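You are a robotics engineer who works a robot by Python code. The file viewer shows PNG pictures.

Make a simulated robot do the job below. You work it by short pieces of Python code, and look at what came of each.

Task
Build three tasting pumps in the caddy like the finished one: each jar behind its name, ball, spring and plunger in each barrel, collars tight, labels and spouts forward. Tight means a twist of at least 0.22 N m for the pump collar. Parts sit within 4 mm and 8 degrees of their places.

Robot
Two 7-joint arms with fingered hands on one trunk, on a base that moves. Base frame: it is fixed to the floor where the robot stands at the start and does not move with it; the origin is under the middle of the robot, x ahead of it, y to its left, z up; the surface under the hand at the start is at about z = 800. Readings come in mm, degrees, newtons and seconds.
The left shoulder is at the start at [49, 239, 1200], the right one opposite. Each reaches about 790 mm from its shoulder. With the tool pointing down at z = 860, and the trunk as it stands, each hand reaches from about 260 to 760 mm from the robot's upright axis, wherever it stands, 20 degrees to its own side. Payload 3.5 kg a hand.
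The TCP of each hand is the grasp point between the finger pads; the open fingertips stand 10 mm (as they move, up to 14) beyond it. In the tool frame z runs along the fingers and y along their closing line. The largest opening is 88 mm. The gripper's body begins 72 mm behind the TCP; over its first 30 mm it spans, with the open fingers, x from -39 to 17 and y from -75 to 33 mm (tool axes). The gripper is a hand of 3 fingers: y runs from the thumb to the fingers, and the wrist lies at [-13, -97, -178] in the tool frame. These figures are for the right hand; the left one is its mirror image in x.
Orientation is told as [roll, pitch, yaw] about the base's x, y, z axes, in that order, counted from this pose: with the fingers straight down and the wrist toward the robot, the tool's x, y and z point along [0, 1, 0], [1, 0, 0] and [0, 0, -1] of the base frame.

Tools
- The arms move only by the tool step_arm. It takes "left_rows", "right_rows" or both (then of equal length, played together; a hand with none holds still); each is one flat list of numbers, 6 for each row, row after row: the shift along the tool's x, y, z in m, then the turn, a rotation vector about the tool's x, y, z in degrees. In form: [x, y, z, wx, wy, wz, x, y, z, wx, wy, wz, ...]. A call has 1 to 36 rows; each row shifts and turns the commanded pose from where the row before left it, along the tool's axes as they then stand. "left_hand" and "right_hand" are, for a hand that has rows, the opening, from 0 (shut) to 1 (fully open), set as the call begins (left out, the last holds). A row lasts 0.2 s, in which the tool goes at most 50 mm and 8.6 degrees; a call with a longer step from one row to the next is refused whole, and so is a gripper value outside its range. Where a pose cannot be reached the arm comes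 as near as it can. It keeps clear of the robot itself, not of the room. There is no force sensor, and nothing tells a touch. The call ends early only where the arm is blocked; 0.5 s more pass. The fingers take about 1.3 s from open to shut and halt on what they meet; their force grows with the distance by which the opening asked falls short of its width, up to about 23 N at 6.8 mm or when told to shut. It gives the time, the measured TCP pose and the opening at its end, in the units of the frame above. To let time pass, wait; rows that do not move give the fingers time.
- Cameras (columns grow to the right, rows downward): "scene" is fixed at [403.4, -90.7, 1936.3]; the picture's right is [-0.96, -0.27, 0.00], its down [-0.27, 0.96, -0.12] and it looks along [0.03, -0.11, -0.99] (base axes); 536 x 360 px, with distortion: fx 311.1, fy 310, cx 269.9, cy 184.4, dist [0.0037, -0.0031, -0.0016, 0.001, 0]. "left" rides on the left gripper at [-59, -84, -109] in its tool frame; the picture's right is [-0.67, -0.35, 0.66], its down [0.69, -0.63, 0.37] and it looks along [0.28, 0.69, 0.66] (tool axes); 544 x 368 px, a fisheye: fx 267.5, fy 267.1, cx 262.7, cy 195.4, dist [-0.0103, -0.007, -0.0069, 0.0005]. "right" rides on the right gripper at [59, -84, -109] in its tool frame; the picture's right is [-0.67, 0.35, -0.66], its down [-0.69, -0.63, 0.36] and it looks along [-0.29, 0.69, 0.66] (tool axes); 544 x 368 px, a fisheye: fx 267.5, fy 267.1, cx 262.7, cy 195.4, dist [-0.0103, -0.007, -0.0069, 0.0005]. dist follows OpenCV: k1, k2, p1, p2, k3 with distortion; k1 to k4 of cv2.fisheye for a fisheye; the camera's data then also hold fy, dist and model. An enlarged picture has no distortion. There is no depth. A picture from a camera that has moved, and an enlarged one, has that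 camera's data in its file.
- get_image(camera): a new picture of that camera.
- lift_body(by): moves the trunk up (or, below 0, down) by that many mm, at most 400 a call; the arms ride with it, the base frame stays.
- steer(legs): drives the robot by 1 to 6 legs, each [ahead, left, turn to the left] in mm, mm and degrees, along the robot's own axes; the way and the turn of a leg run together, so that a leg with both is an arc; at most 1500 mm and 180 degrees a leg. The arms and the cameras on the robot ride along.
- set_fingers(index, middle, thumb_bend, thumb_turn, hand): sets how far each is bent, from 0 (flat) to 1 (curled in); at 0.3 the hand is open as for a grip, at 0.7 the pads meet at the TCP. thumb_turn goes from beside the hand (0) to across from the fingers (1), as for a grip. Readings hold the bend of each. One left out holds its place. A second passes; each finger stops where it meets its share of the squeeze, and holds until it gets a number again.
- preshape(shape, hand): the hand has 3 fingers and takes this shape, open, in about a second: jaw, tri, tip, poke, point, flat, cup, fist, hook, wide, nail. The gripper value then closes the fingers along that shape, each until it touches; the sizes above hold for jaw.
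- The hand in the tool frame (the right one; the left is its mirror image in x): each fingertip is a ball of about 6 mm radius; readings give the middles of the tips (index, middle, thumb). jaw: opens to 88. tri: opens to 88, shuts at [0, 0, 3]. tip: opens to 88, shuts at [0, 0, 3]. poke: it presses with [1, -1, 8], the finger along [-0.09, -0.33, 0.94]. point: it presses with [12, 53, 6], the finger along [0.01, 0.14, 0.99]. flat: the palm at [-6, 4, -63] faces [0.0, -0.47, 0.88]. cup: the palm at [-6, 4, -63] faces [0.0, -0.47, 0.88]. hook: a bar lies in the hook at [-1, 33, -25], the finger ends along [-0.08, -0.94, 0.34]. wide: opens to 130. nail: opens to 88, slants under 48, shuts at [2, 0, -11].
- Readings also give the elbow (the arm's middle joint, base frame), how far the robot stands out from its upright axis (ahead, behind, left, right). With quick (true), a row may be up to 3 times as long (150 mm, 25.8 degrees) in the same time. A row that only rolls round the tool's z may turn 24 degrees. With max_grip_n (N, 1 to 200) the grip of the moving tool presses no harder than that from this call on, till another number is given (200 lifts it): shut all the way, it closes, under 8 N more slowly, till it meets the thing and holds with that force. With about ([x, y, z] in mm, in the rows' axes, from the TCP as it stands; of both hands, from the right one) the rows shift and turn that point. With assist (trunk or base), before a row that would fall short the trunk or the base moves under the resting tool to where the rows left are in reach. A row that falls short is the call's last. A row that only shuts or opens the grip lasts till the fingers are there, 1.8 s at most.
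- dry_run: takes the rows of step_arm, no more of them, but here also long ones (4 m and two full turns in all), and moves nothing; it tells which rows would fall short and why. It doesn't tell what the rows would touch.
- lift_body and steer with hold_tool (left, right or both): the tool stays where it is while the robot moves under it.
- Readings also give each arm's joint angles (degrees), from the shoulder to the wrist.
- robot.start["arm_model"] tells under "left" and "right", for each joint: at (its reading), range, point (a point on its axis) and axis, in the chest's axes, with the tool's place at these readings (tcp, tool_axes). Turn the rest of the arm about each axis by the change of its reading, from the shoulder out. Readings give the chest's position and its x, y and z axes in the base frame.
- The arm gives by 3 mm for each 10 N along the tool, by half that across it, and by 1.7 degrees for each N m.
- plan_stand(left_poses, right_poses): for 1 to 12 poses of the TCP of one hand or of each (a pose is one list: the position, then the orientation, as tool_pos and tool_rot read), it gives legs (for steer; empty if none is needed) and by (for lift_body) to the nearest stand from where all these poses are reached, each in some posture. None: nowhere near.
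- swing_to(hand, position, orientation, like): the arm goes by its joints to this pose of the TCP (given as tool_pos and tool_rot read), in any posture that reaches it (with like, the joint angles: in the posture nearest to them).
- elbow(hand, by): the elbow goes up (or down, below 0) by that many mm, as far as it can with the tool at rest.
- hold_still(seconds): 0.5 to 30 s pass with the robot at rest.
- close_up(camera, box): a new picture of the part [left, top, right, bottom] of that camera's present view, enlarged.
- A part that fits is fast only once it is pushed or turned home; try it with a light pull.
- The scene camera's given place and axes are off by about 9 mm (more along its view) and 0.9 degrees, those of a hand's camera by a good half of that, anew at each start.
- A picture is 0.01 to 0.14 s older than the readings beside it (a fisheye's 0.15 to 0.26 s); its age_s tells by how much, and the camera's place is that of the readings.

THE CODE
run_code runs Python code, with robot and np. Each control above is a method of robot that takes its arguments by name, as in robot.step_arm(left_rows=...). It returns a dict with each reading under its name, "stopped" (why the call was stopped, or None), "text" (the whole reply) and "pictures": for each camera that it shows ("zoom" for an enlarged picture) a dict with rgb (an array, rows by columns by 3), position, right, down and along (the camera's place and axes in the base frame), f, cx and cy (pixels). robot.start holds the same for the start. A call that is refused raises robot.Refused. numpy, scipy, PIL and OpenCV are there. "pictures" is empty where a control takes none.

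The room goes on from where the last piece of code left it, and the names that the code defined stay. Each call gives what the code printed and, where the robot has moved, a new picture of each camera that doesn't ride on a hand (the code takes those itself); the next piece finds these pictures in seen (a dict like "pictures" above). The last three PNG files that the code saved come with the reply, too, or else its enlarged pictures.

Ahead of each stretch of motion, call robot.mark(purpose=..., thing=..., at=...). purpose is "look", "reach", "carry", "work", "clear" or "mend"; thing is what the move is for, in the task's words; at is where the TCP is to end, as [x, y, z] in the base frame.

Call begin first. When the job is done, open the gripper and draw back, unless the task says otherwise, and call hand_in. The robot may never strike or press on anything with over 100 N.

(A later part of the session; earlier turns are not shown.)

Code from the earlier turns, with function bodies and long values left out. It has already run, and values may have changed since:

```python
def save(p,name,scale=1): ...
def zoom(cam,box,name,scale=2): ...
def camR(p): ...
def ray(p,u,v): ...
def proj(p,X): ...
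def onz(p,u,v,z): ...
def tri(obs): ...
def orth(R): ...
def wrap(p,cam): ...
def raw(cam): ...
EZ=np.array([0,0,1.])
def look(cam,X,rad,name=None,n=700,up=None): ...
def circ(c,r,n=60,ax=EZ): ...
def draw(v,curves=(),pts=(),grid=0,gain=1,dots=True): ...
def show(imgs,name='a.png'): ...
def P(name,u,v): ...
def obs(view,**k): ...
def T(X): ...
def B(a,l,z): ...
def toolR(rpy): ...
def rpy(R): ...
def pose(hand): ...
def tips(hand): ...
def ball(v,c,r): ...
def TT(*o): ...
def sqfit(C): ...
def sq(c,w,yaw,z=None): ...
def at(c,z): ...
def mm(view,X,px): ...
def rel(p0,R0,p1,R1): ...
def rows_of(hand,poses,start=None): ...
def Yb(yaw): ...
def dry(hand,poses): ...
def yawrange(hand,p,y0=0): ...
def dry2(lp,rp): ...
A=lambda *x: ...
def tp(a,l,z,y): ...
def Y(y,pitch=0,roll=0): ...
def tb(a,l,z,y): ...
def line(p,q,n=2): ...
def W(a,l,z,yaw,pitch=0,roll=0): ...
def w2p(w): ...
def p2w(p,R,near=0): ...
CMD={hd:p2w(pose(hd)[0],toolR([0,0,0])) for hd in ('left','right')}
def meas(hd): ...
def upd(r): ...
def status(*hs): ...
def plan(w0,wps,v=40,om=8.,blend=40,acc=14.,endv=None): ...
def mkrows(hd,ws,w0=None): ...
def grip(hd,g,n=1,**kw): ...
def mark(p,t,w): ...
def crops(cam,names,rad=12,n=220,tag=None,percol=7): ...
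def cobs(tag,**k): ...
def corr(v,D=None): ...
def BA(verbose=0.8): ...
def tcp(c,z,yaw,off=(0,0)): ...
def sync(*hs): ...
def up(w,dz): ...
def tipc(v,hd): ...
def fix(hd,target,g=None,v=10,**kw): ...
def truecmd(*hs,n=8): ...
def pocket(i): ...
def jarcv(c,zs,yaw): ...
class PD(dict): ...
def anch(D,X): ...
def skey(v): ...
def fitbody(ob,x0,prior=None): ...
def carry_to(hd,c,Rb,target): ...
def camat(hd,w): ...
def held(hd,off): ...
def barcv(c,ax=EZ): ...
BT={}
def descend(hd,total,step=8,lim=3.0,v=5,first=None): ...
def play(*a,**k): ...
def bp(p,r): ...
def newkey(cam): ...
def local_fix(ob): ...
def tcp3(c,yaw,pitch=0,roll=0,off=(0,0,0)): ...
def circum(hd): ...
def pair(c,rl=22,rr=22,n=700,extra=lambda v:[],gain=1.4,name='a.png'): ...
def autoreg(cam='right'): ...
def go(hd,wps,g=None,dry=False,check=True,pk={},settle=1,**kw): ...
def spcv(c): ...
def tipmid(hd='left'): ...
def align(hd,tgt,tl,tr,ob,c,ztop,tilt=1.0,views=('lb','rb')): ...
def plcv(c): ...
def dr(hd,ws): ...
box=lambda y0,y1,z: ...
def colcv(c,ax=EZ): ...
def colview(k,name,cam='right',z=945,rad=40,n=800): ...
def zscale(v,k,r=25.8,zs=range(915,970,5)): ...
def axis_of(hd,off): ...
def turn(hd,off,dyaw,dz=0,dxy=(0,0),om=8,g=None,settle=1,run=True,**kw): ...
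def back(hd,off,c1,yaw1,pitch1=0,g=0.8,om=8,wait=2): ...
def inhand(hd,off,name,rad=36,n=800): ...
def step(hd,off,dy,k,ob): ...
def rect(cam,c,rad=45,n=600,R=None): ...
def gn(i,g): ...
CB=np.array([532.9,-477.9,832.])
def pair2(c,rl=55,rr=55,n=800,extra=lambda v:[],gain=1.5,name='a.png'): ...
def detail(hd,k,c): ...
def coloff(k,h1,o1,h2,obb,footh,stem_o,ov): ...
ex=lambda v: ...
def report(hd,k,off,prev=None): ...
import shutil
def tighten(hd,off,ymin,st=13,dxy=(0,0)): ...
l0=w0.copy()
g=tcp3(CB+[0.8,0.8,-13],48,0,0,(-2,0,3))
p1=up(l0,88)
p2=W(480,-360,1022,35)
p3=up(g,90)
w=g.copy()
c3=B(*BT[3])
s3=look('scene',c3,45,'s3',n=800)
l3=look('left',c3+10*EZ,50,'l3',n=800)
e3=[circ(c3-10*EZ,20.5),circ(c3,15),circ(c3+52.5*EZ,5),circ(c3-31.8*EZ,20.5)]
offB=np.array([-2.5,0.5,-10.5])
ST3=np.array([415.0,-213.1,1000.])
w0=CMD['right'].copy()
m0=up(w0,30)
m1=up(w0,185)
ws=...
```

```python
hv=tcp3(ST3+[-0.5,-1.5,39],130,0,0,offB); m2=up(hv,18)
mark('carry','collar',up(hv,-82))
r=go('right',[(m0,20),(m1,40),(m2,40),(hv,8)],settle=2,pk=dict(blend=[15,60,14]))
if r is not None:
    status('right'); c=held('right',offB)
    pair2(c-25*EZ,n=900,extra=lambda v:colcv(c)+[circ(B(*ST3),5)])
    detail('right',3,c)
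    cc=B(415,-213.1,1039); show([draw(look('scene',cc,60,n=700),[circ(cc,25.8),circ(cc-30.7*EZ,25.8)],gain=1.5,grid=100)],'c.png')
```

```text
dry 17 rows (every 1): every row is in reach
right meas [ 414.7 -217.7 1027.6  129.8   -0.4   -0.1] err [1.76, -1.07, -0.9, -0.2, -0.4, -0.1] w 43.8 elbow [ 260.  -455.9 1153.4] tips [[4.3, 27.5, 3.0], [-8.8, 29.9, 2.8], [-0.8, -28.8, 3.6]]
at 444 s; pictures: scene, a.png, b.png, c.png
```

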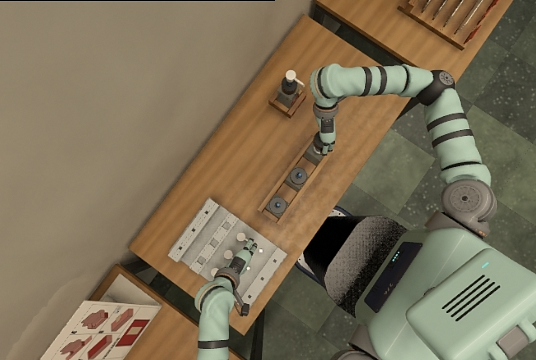

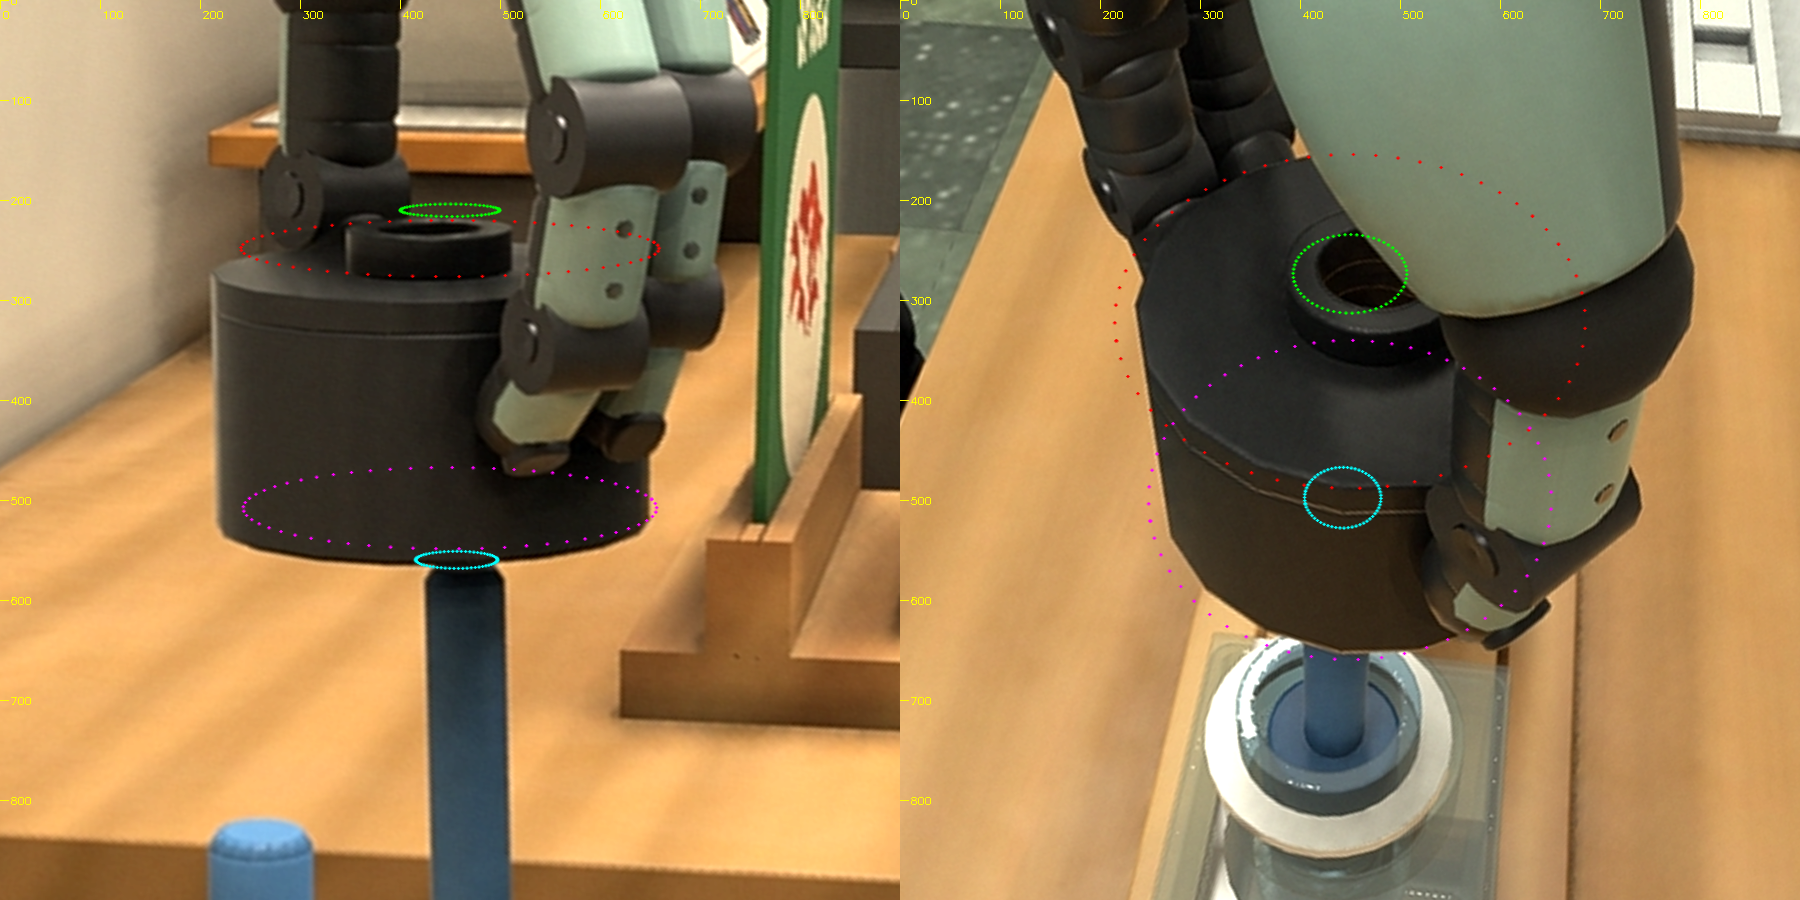

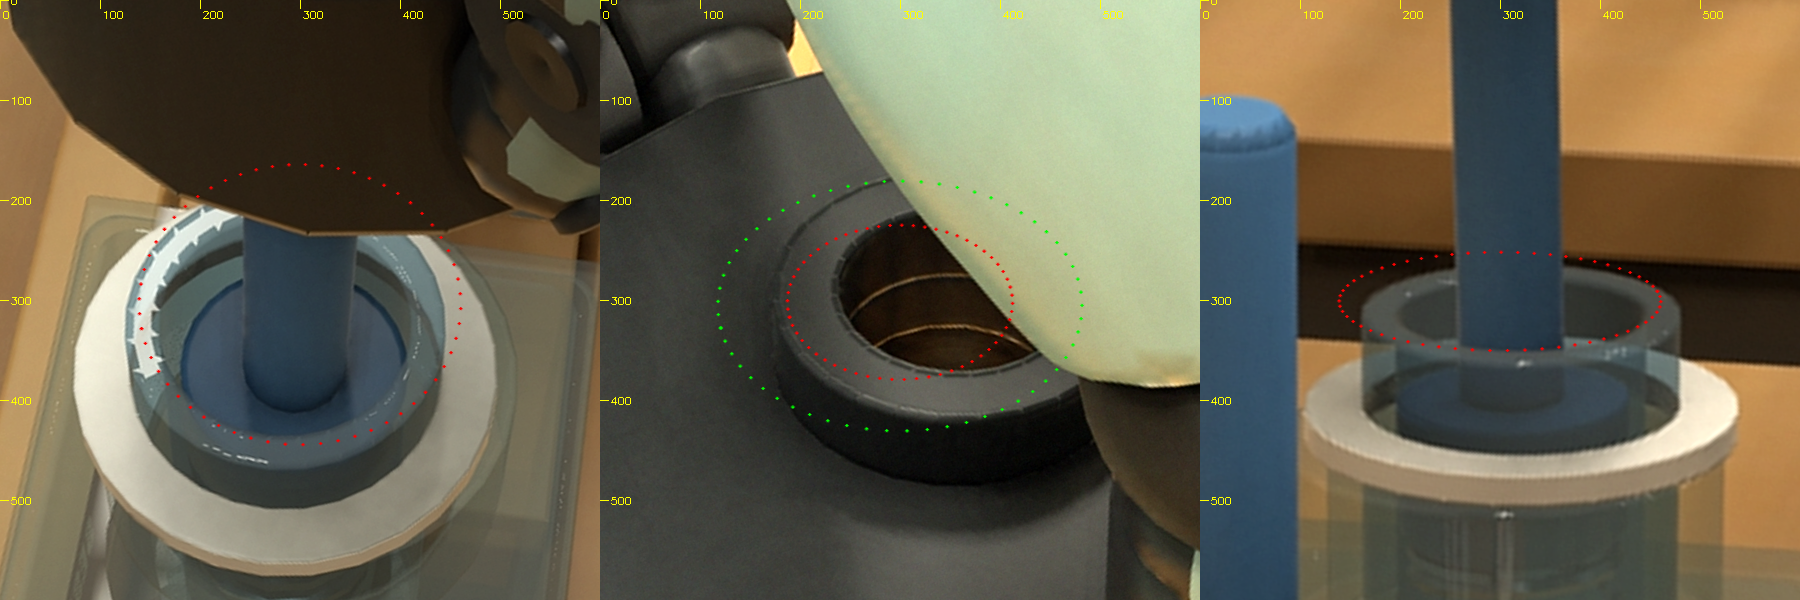

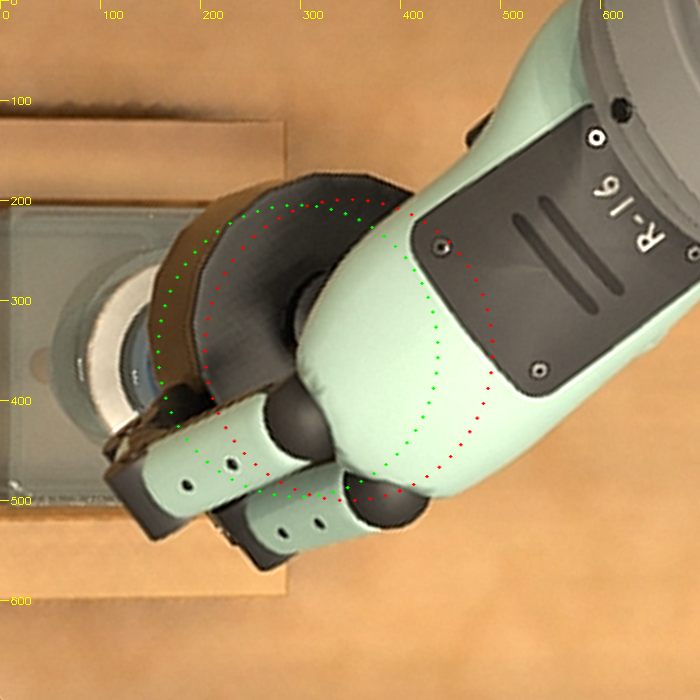

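```python
BT[3]=np.array([412.8,-213.1,947.5])
Xb,S=coloff(3,(285,327),(321,315),(353,291),(429,229),(295,367),(465,572),'lb')
```

```text
right:t443.6 shift [1.5, -0.3, 0.5, 0.0, 0.1, -0.0] maxres 0.1
left:t443.6 shift [-0.9, -0.1, -0.2, 0.0, -0.1, -0.0] maxres 0.1
[ 418.9 -211.8 1042.2] err [0. 0.]
foot [ 413.5 -212.   937.5]
stem [ 414.6 -212.  1000.2] shift [-4.3 -0.3]
at 444 s; pictures: none, as the robot has not moved
```

```python
w=CMD['right'].copy(); w[:2]+=[-4.3,-1.5]
go('right',[(up(w,-8),6),(up(w,-30),9),(up(w,-52),5)],settle=2,check=False,pk=dict(blend=4))
status('right'); c=held('right',offB)
cc=B(413.3,-212.6,986)
ex3=lambda v:[circ(cc,25.8),circ(cc-30.7*EZ,25.8),circ(B(414.4,-211.4,915.7),20.5),circ(B(412.8,-213.1,937.5),20.5),circ(B(*ST3),5)]
pair2(cc-20*EZ,n=900,extra=ex3)
show([draw(look('scene',cc,60,n=700),ex3(0),gain=1.5,grid=100)],'c.png')
```

```text
right meas [ 409.1 -217.1  975.1  129.8   -0.4   -0.1] err [0.54, 0.95, -1.4, -0.2, -0.4, -0.1] w 43.7 elbow [ 247.9 -451.1 1120.2] tips [[5.0, 27.1, 4.2], [-8.8, 29.9, 2.8], [0.1, -29.5, 1.8]]
at 446 s; pictures: scene, a.png, c.png
```

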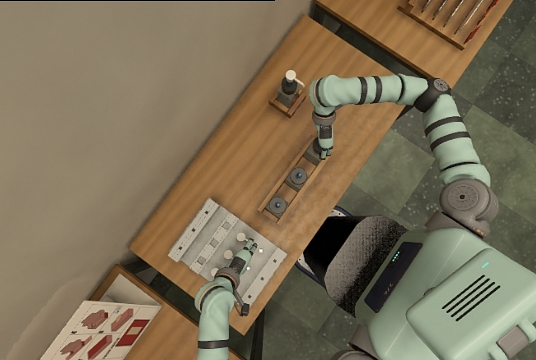

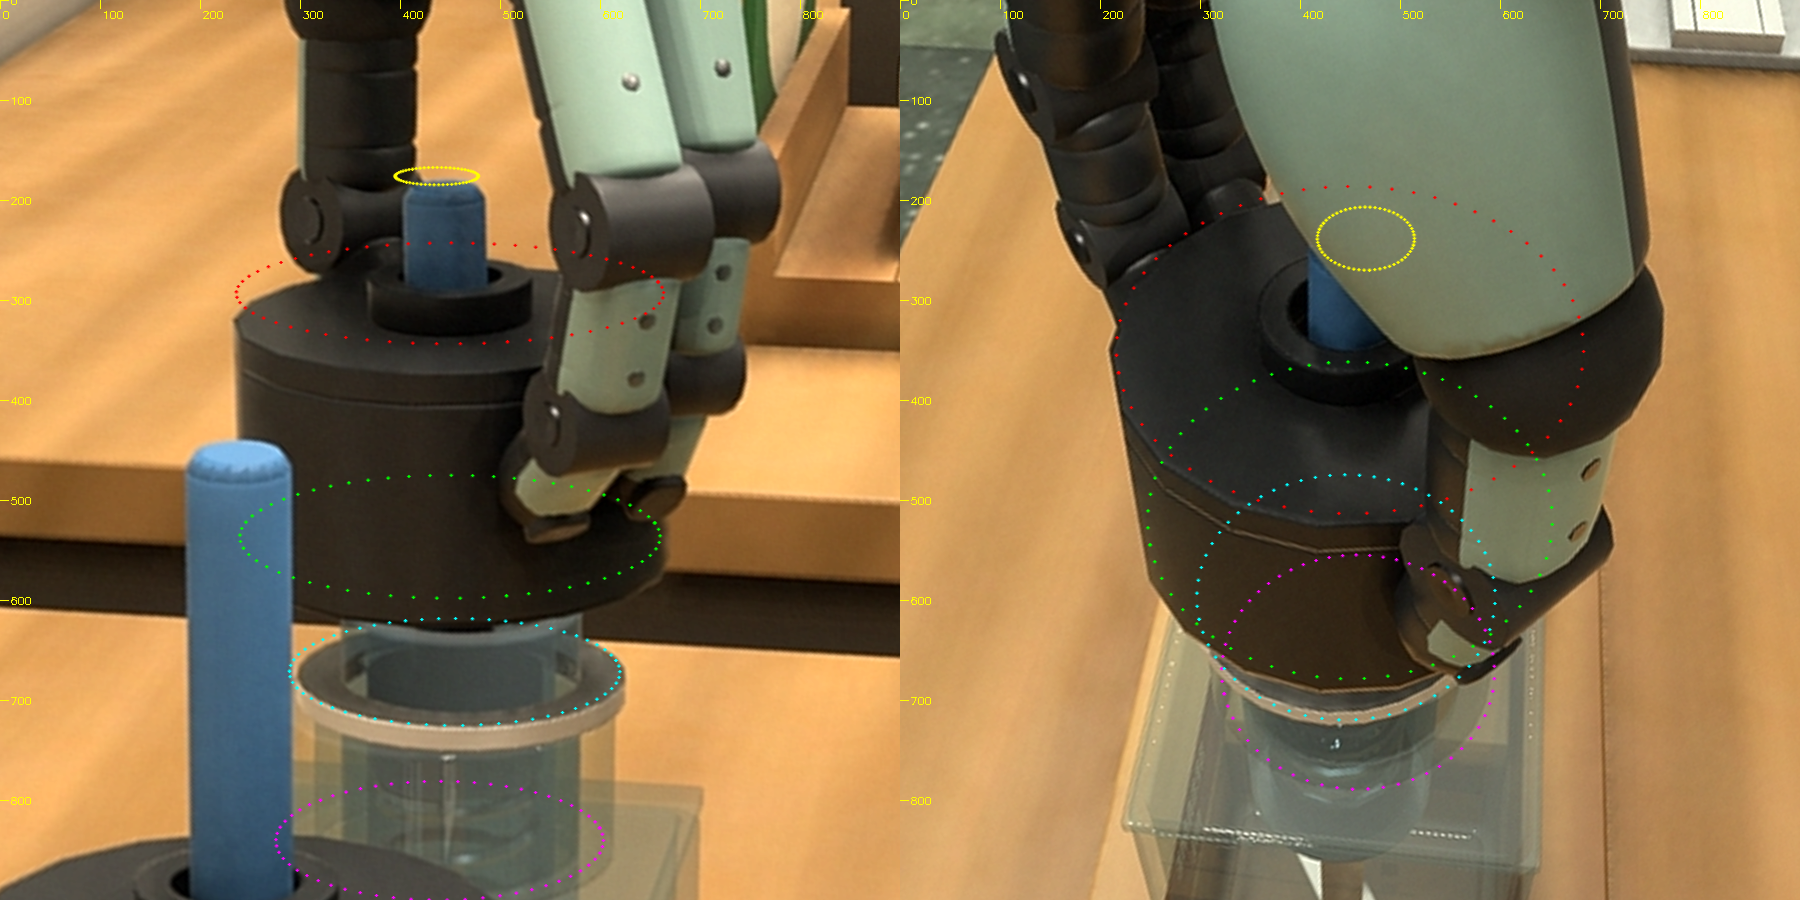

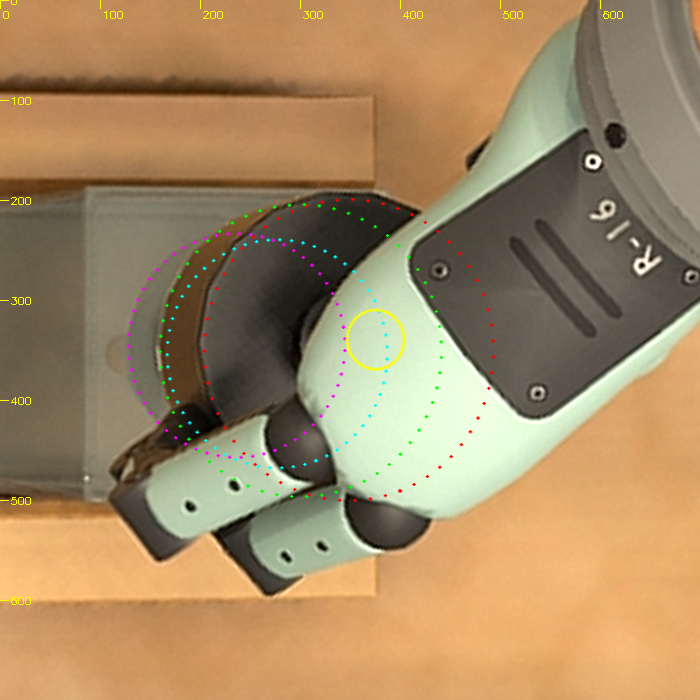

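```python
w=CMD['right'].copy(); w[:2]+=[-0.3,0.2]
go('right',[(up(w,-10),7),(up(w,-21),4)],settle=2,check=False,pk=dict(blend=3))
status('right'); cc=B(413.6,-212.4,962.3)
pair2(cc-15*EZ,50,50,n=900,extra=ex3,gain=1.7)
show([draw(look('scene',cc,60,n=700),ex3(0),gain=1.5,grid=100)],'c.png')
```

```text
right meas [ 409.5 -216.5  954.2  129.8   -0.4   -0.1] err [1.23, 1.43, -1.3, -0.2, -0.4, -0.1] w 43.5 elbow [ 244.3 -450.9 1111.6] tips [[4.9, 27.5, 4.4], [-8.8, 29.1, 4.2], [-0.6, -28.7, 3.0]]
at 448 s; pictures: scene, a.png, c.png
```

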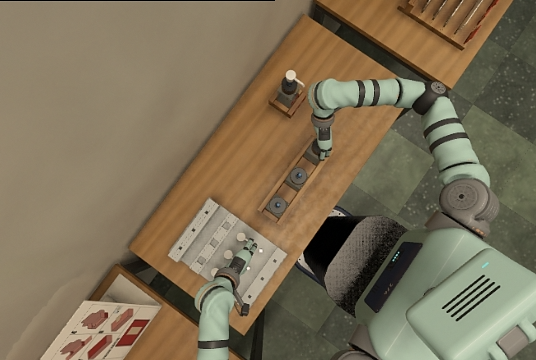

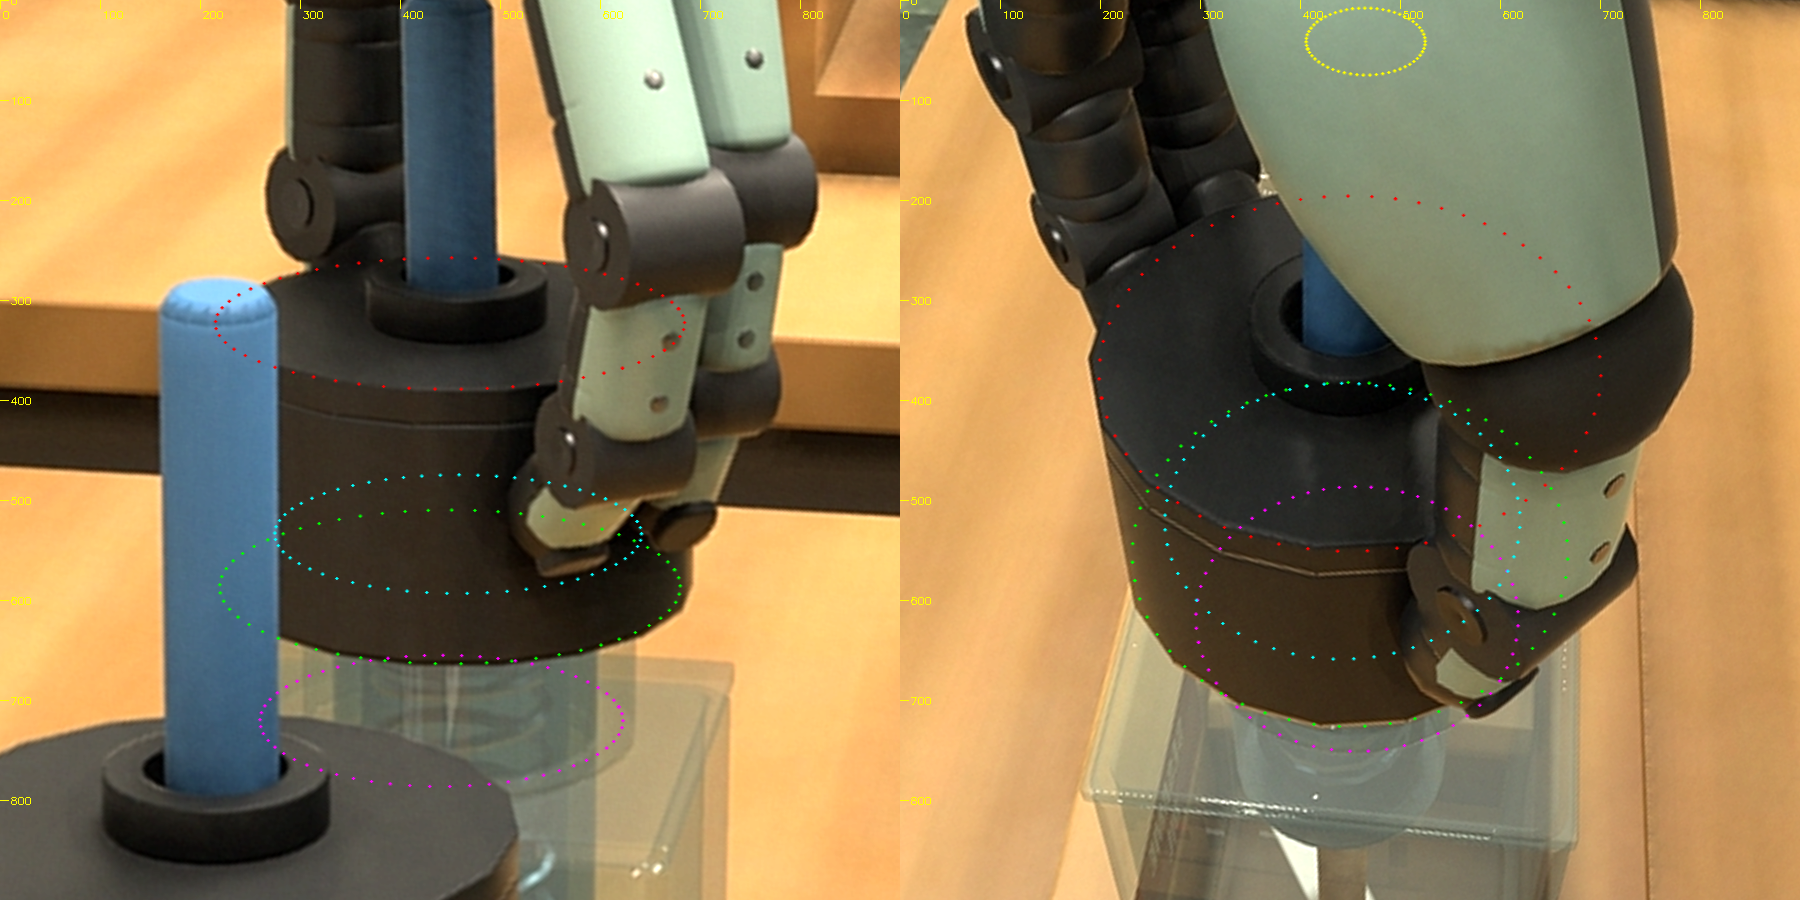

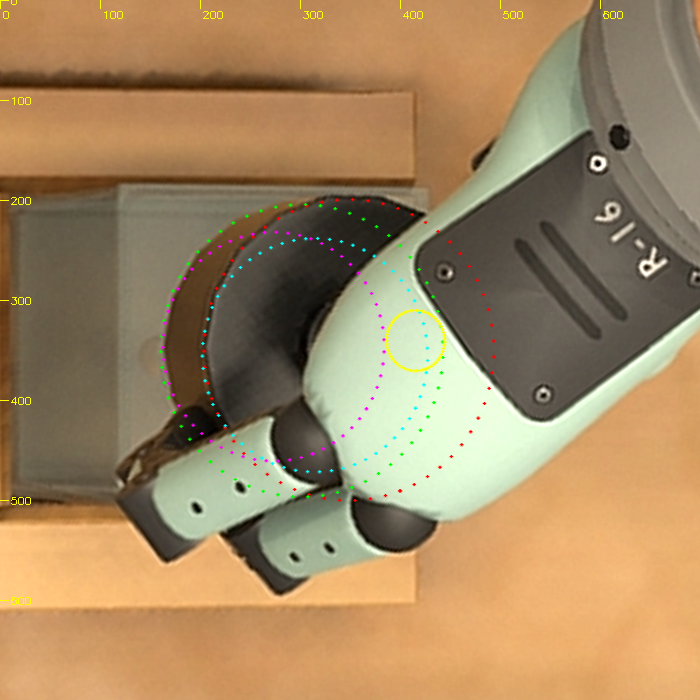

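```python
w=CMD['right'].copy(); w[:3]+=[0.3,0.5,-6]
go('right',[(w,3)],settle=1,check=False); status('right'); newkey('left'); va=colview(3,'cd','left')
offB=np.array([-5.5,0,-10.0]); print(axis_of('right',offB))
ws=turn('right',offB,-165,dz=-1.2,settle=2,run=False)
if play(right=ws,dry=True):
    mark('work','collar',CMD['right']); play(right=ws)
status('right'); newkey('left'); newkey('right'); BT[3]=np.array([414.3,-211.6,947.5]); vb=report('right',3,offB,va)
show([draw(inhand('right',offB,'i1'),grid=100,gain=1.8)],'b.png')
```

```text
right meas [ 409.3 -216.8  950.9  129.8   -0.5   -0.1] err [0.72, 0.64, 1.4, -0.2, -0.5, -0.1] w 43.5 elbow [ 244.  -450.9 1105.6] tips [[4.9, 27.5, 4.4], [-8.8, 29.1, 4.2], [-0.6, -28.7, 3.0]]
[ 412.8 -213.9  959.5]
dry 24 rows (every 1): every row is in reach
right meas [ 417.7 -206.4  947.   -35.1    0.     0.1] err [1.68, 2.93, -1.3, -0.1, 0.0, 0.1] w 43.9 elbow [ 249.9 -436.2 1082.7] tips [[4.9, 27.5, 4.4], [-8.5, 29.3, 3.2], [-0.6, -28.7, 3.0]]
at 454 s; pictures: scene, a.png, b.png
```

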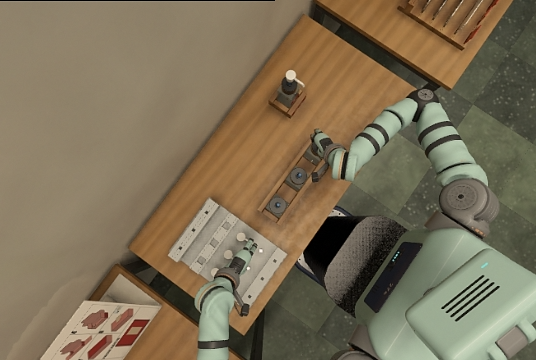

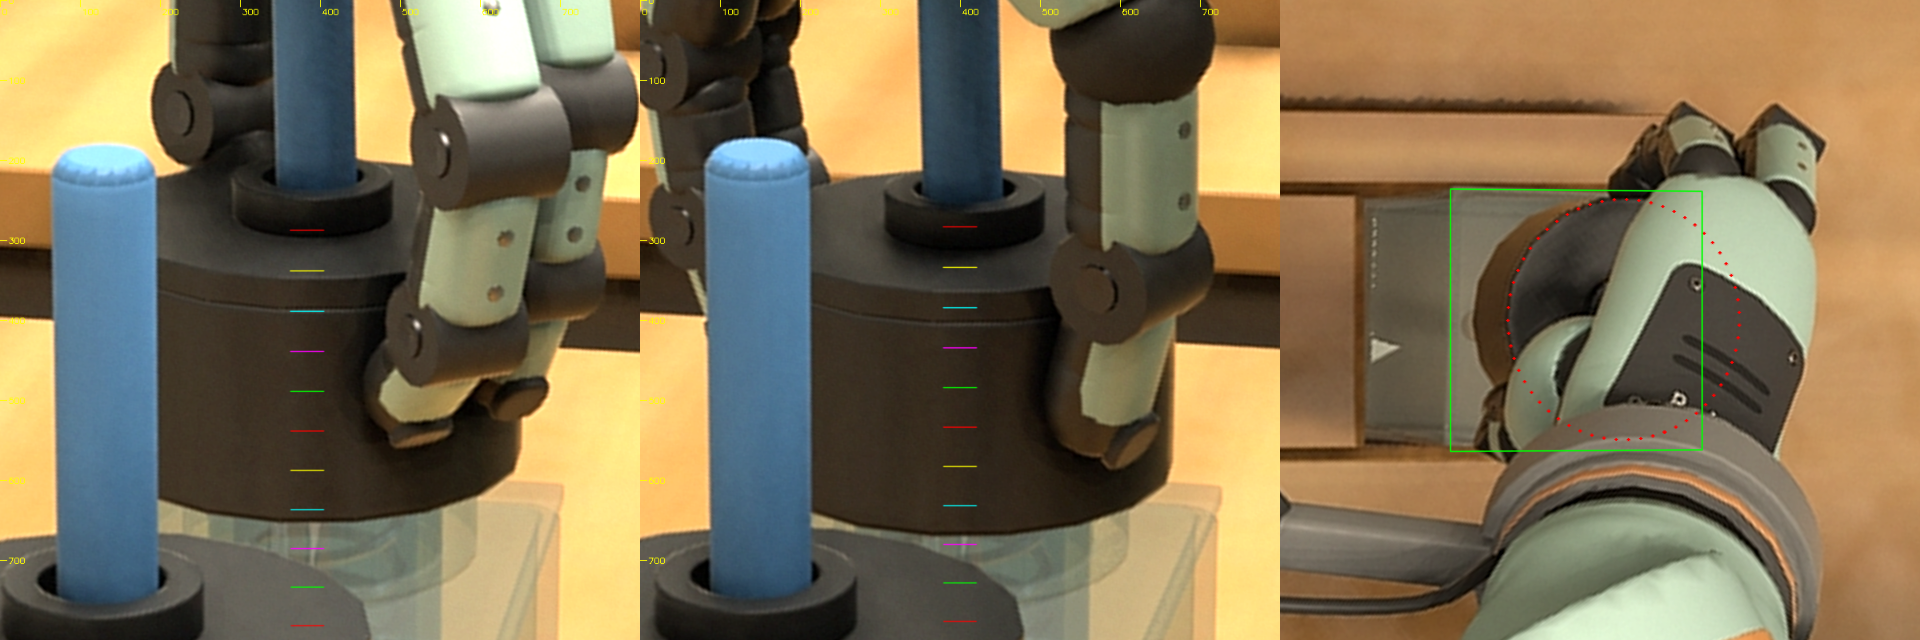

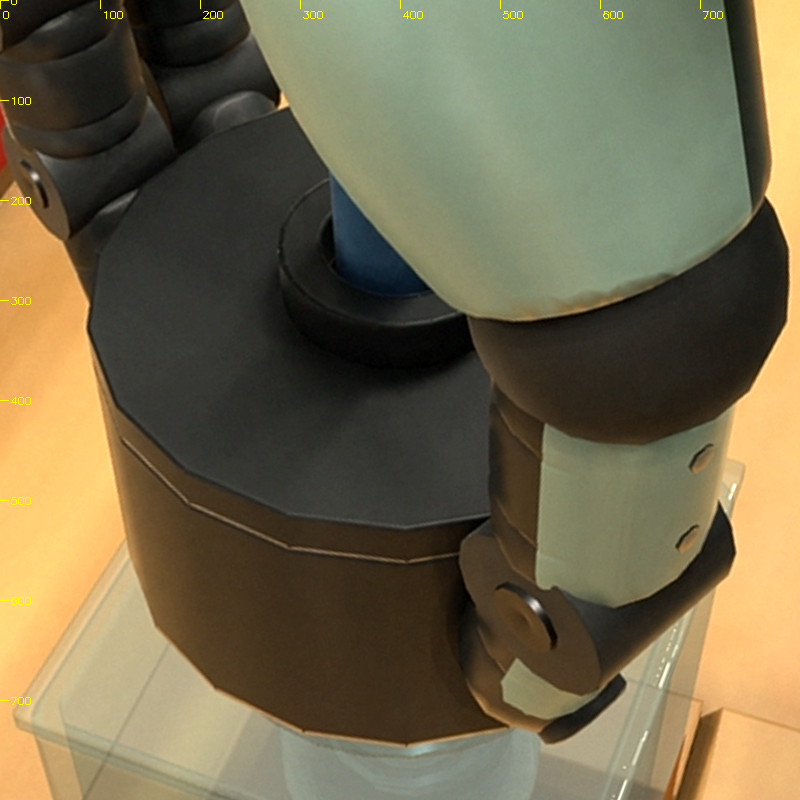

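```python
offB=np.array([-3.5,0.3,-10.5])
for z in (957.5,955.2):
    r=back('right',offB,(413.8,-213.2,z),180,wait=2)
    if r is None: break
    newkey('left'); v1=colview(3,'cd','left')
    ws=turn('right',offB,-215,dz=-2.4,settle=1,run=False)
    if not play(right=ws,dry=True): break
    grip('right',42.5/88,n=3); r=play(right=ws)
    status('right'); newkey('left'); vb=report('right',3,offB,v1)
    if z>956: shutil.copy('a.png','b.png')
    if r.get('stopped') or abs((meas('right')-CMD['right'])[3])>0.6: break
```

```text
dry 31 rows (every 1): every row is in reach
dry 29 rows (every 1): every row is in reach
right meas [ 418.2 -208.8  943.   -35.4   -0.1    0.3] err [2.65, 1.38, -1.6, -0.4, -0.1, 0.3] w 43.7 elbow [ 267.7 -446.7 1133.8] tips [[5.2, 26.5, 3.0], [-8.8, 25.9, 3.2], [0.3, -30.8, 3.1]]
dry 31 rows (every 1): every row is in reach
dry 29 rows (every 1): every row is in reach
right meas [ 417.3 -209.2  940.4  -35.4    0.1    0.2] err [1.74, 0.94, -1.9, -0.4, 0.1, 0.2] w 44.7 elbow [ 265.3 -442.5 1133.8] tips [[6.7, 27.9, 2.9], [-10.1, 29.0, 2.9], [0.0, -28.4, 2.4]]
at 485 s; pictures: scene, b.png, a.png
```

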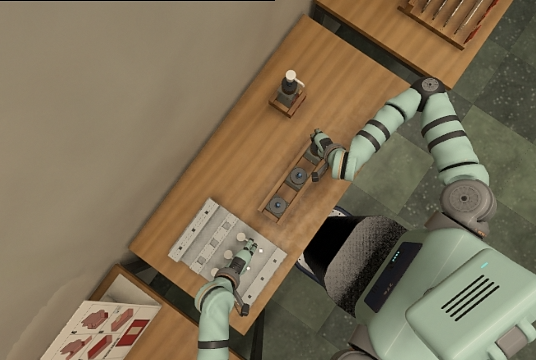

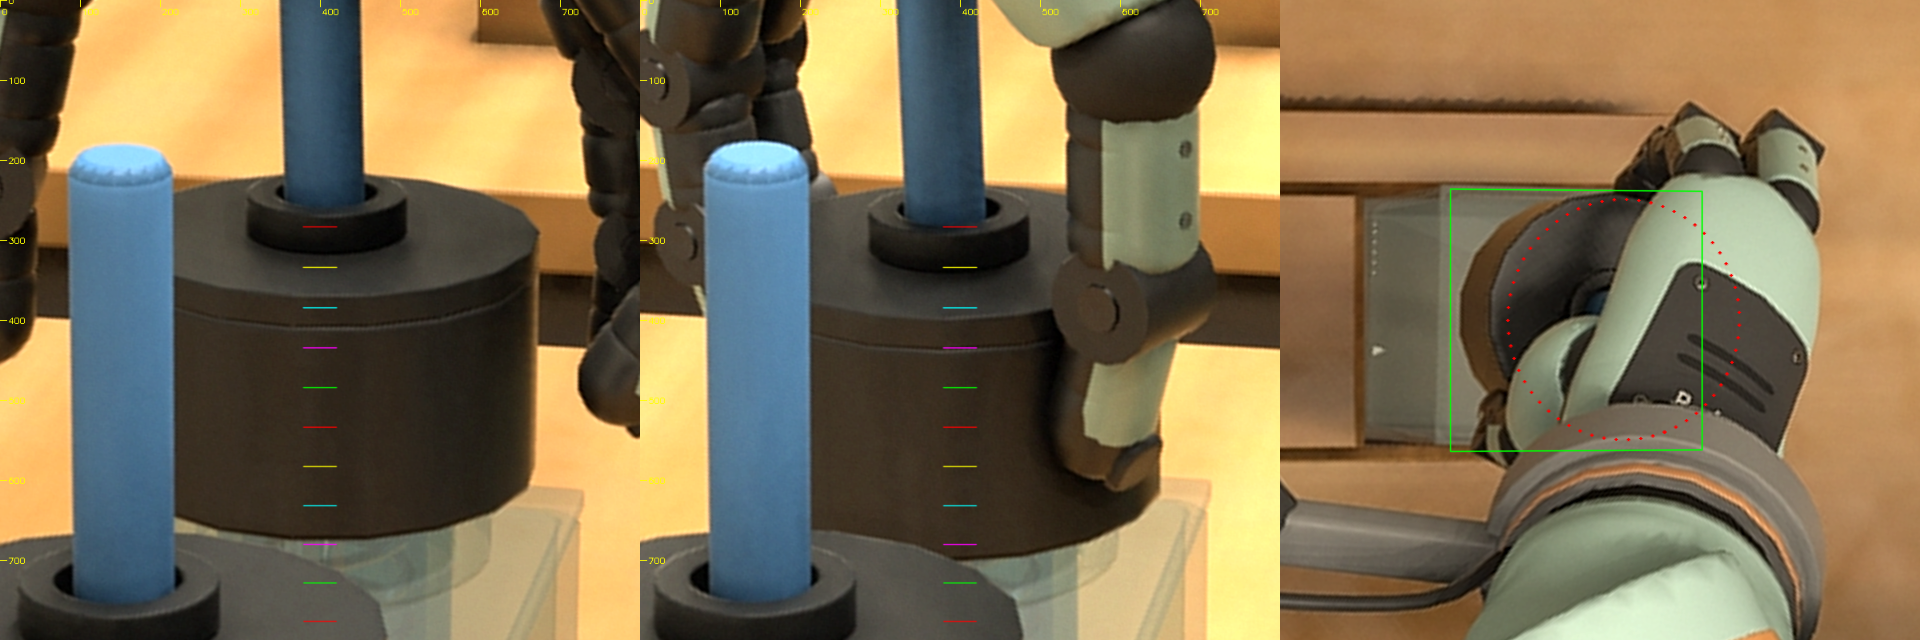

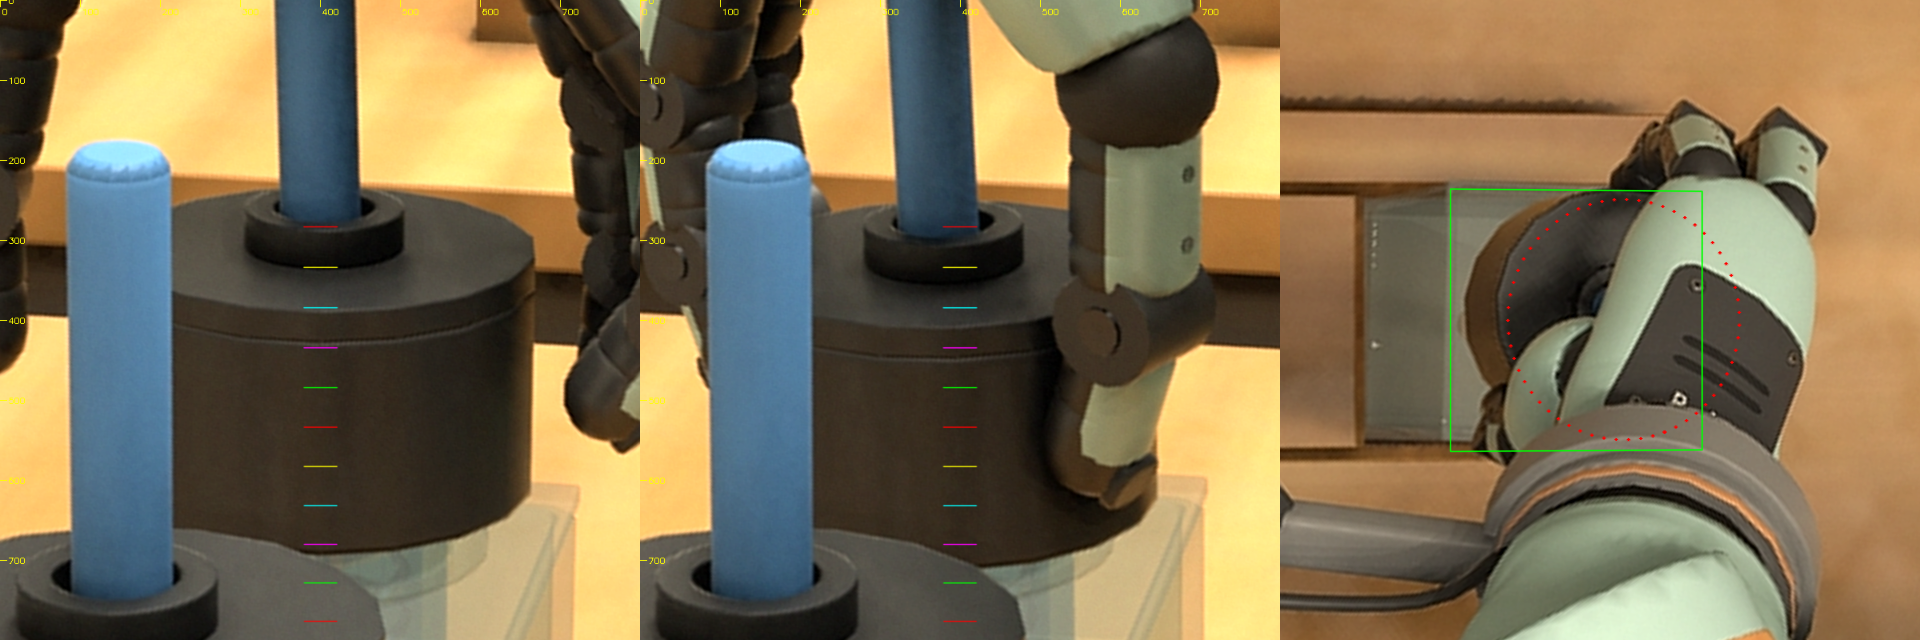

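```python
r=back('right',offB,(413.3,-213.4,952.9),165,wait=2)
if r is not None:
    newkey('left'); v1=colview(3,'cd','left')
    grip('right',0.3,n=4); status('right')
    turn('right',offB,-118,dz=-1.5,settle=0); status('right'); newkey('right'); i0=inhand('right',offB,'i1')
    e=(meas('right')-CMD['right'])
    if e[3]<0.5: print(tighten('right',offB,-36))
    newkey('left'); newkey('right'); vb=report('right',3,offB,v1)
    show([draw(i0,grid=100,gain=1.8),draw(inhand('right',offB,'i1'),grid=100,gain=1.8)],'b.png')
```

```text
dry 29 rows (every 1): every row is in reach
right meas [ 417.2 -215.8  941.   164.8   -0.1   -0.2] err [4.49, 1.09, -1.4, -0.2, -0.1, -0.2] w 38.0 elbow [ 292.5 -416.6 1156.7] tips [[6.1, 26.5, 2.3], [-8.6, 26.5, 3.2], [1.2, -27.7, 3.5]]
right meas [ 413.4 -209.9  939.    46.5    0.1    0. ] err [2.87, 1.32, -1.9, -0.5, 0.1, 0.0] w 37.7 elbow [ 179.9 -511.5 1178.3] tips [[6.1, 24.7, 3.8], [-8.5, 26.2, 3.0], [2.2, -28.6, 2.6]]
yaw 34 give -0.5 thumb [2.2, -28.6, 2.6] w 37.4
yaw 21 give -0.4 thumb [0.6, -28.1, 2.6] w 37.1
yaw 8 give 0.2 thumb [-4.0, -27.8, 1.6] w 36.2
True
at 500 s; pictures: scene, a.png, b.png
```

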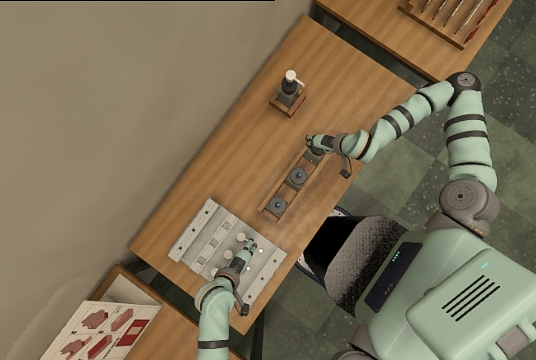

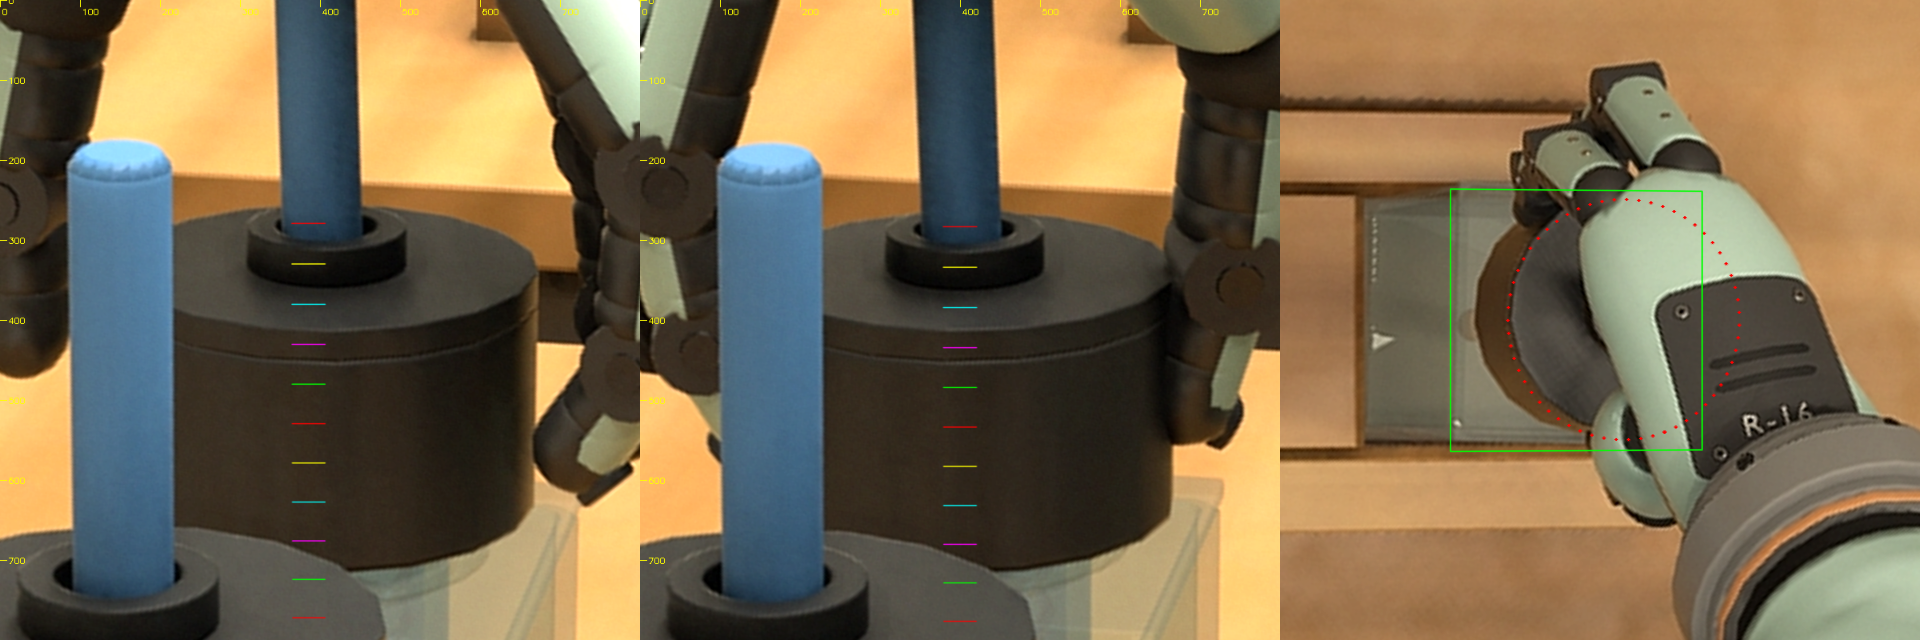

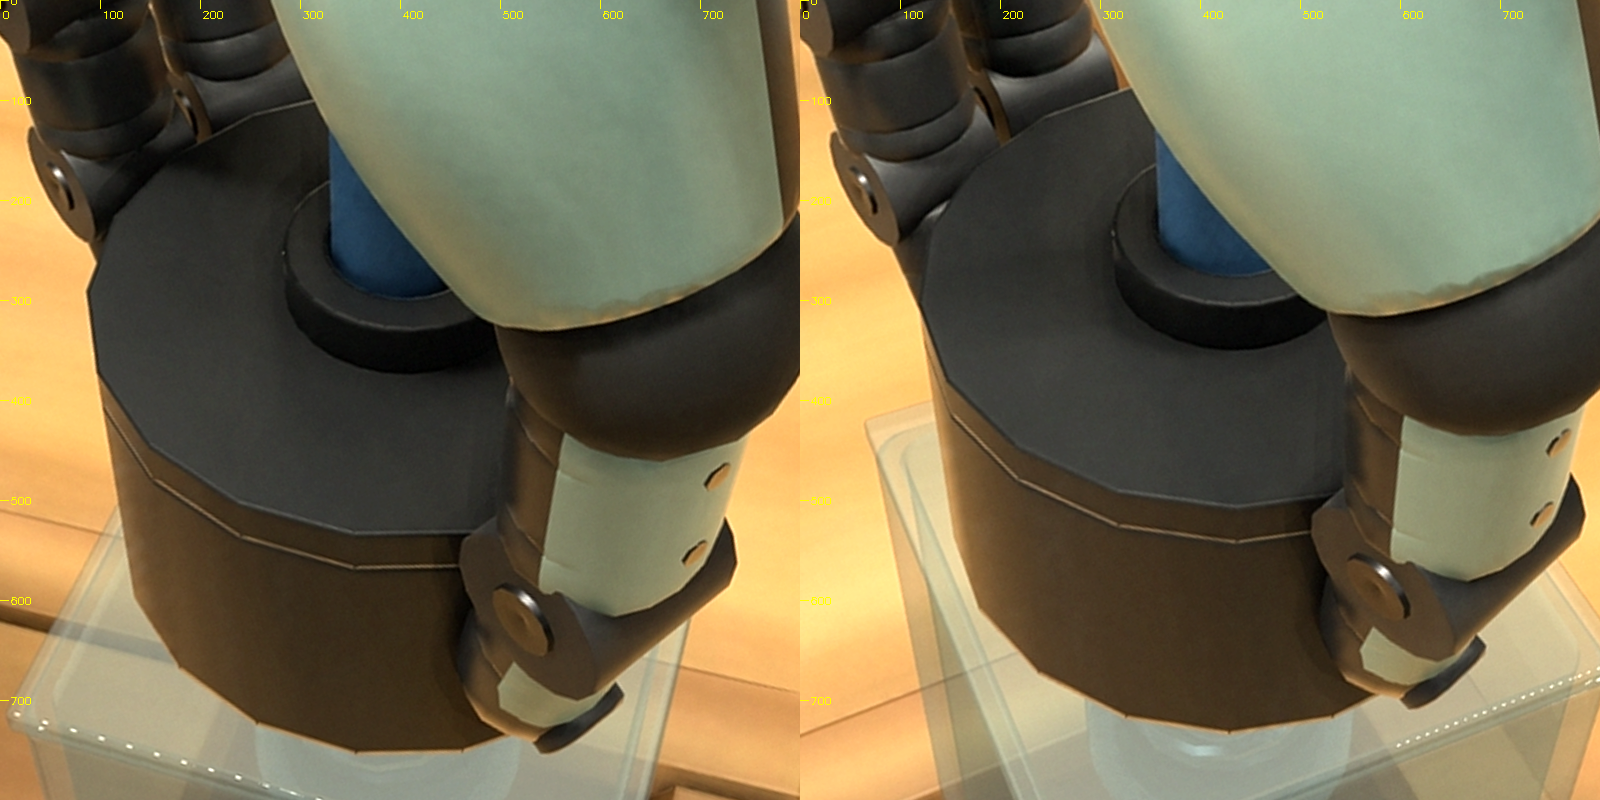

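```python
turn('right',offB,-4,om=7,settle=0); status('right')
newkey('left'); newkey('right'); vb=report('right',3,offB,vb)
# measure the heads
H0={1:(452.9,178),2:(452.8,252.6),3:(452.8,327.5)}
ims=[draw(look('scene',B(H0[k][0]-15,H0[k][1],830),50,'hs%d'%k,n=600),[circ(B(*H0[k],833.5),15.5)],grid=100) for k in (1,2,3)]
show(ims,'b.png')
ims=[draw(look('left',B(H0[k][0]-15,H0[k][1],822),50,'hl%d'%k,n=600),[circ(B(*H0[k],833.5),15.5)],grid=100) for k in (1,2,3)]
show(ims,'c.png')
```

```text
right meas [ 415.5 -206.3  939.2    4.6    0.3    0.3] err [2.71, 3.66, -1.7, 0.6, 0.3, 0.3] w 35.8 elbow [ 207.  -492.1 1142. ] tips [[4.6, 25.0, 2.8], [-9.5, 26.6, 2.9], [-4.7, -27.8, 2.1]]
at 501 s; pictures: scene, a.png, b.png, c.png
```

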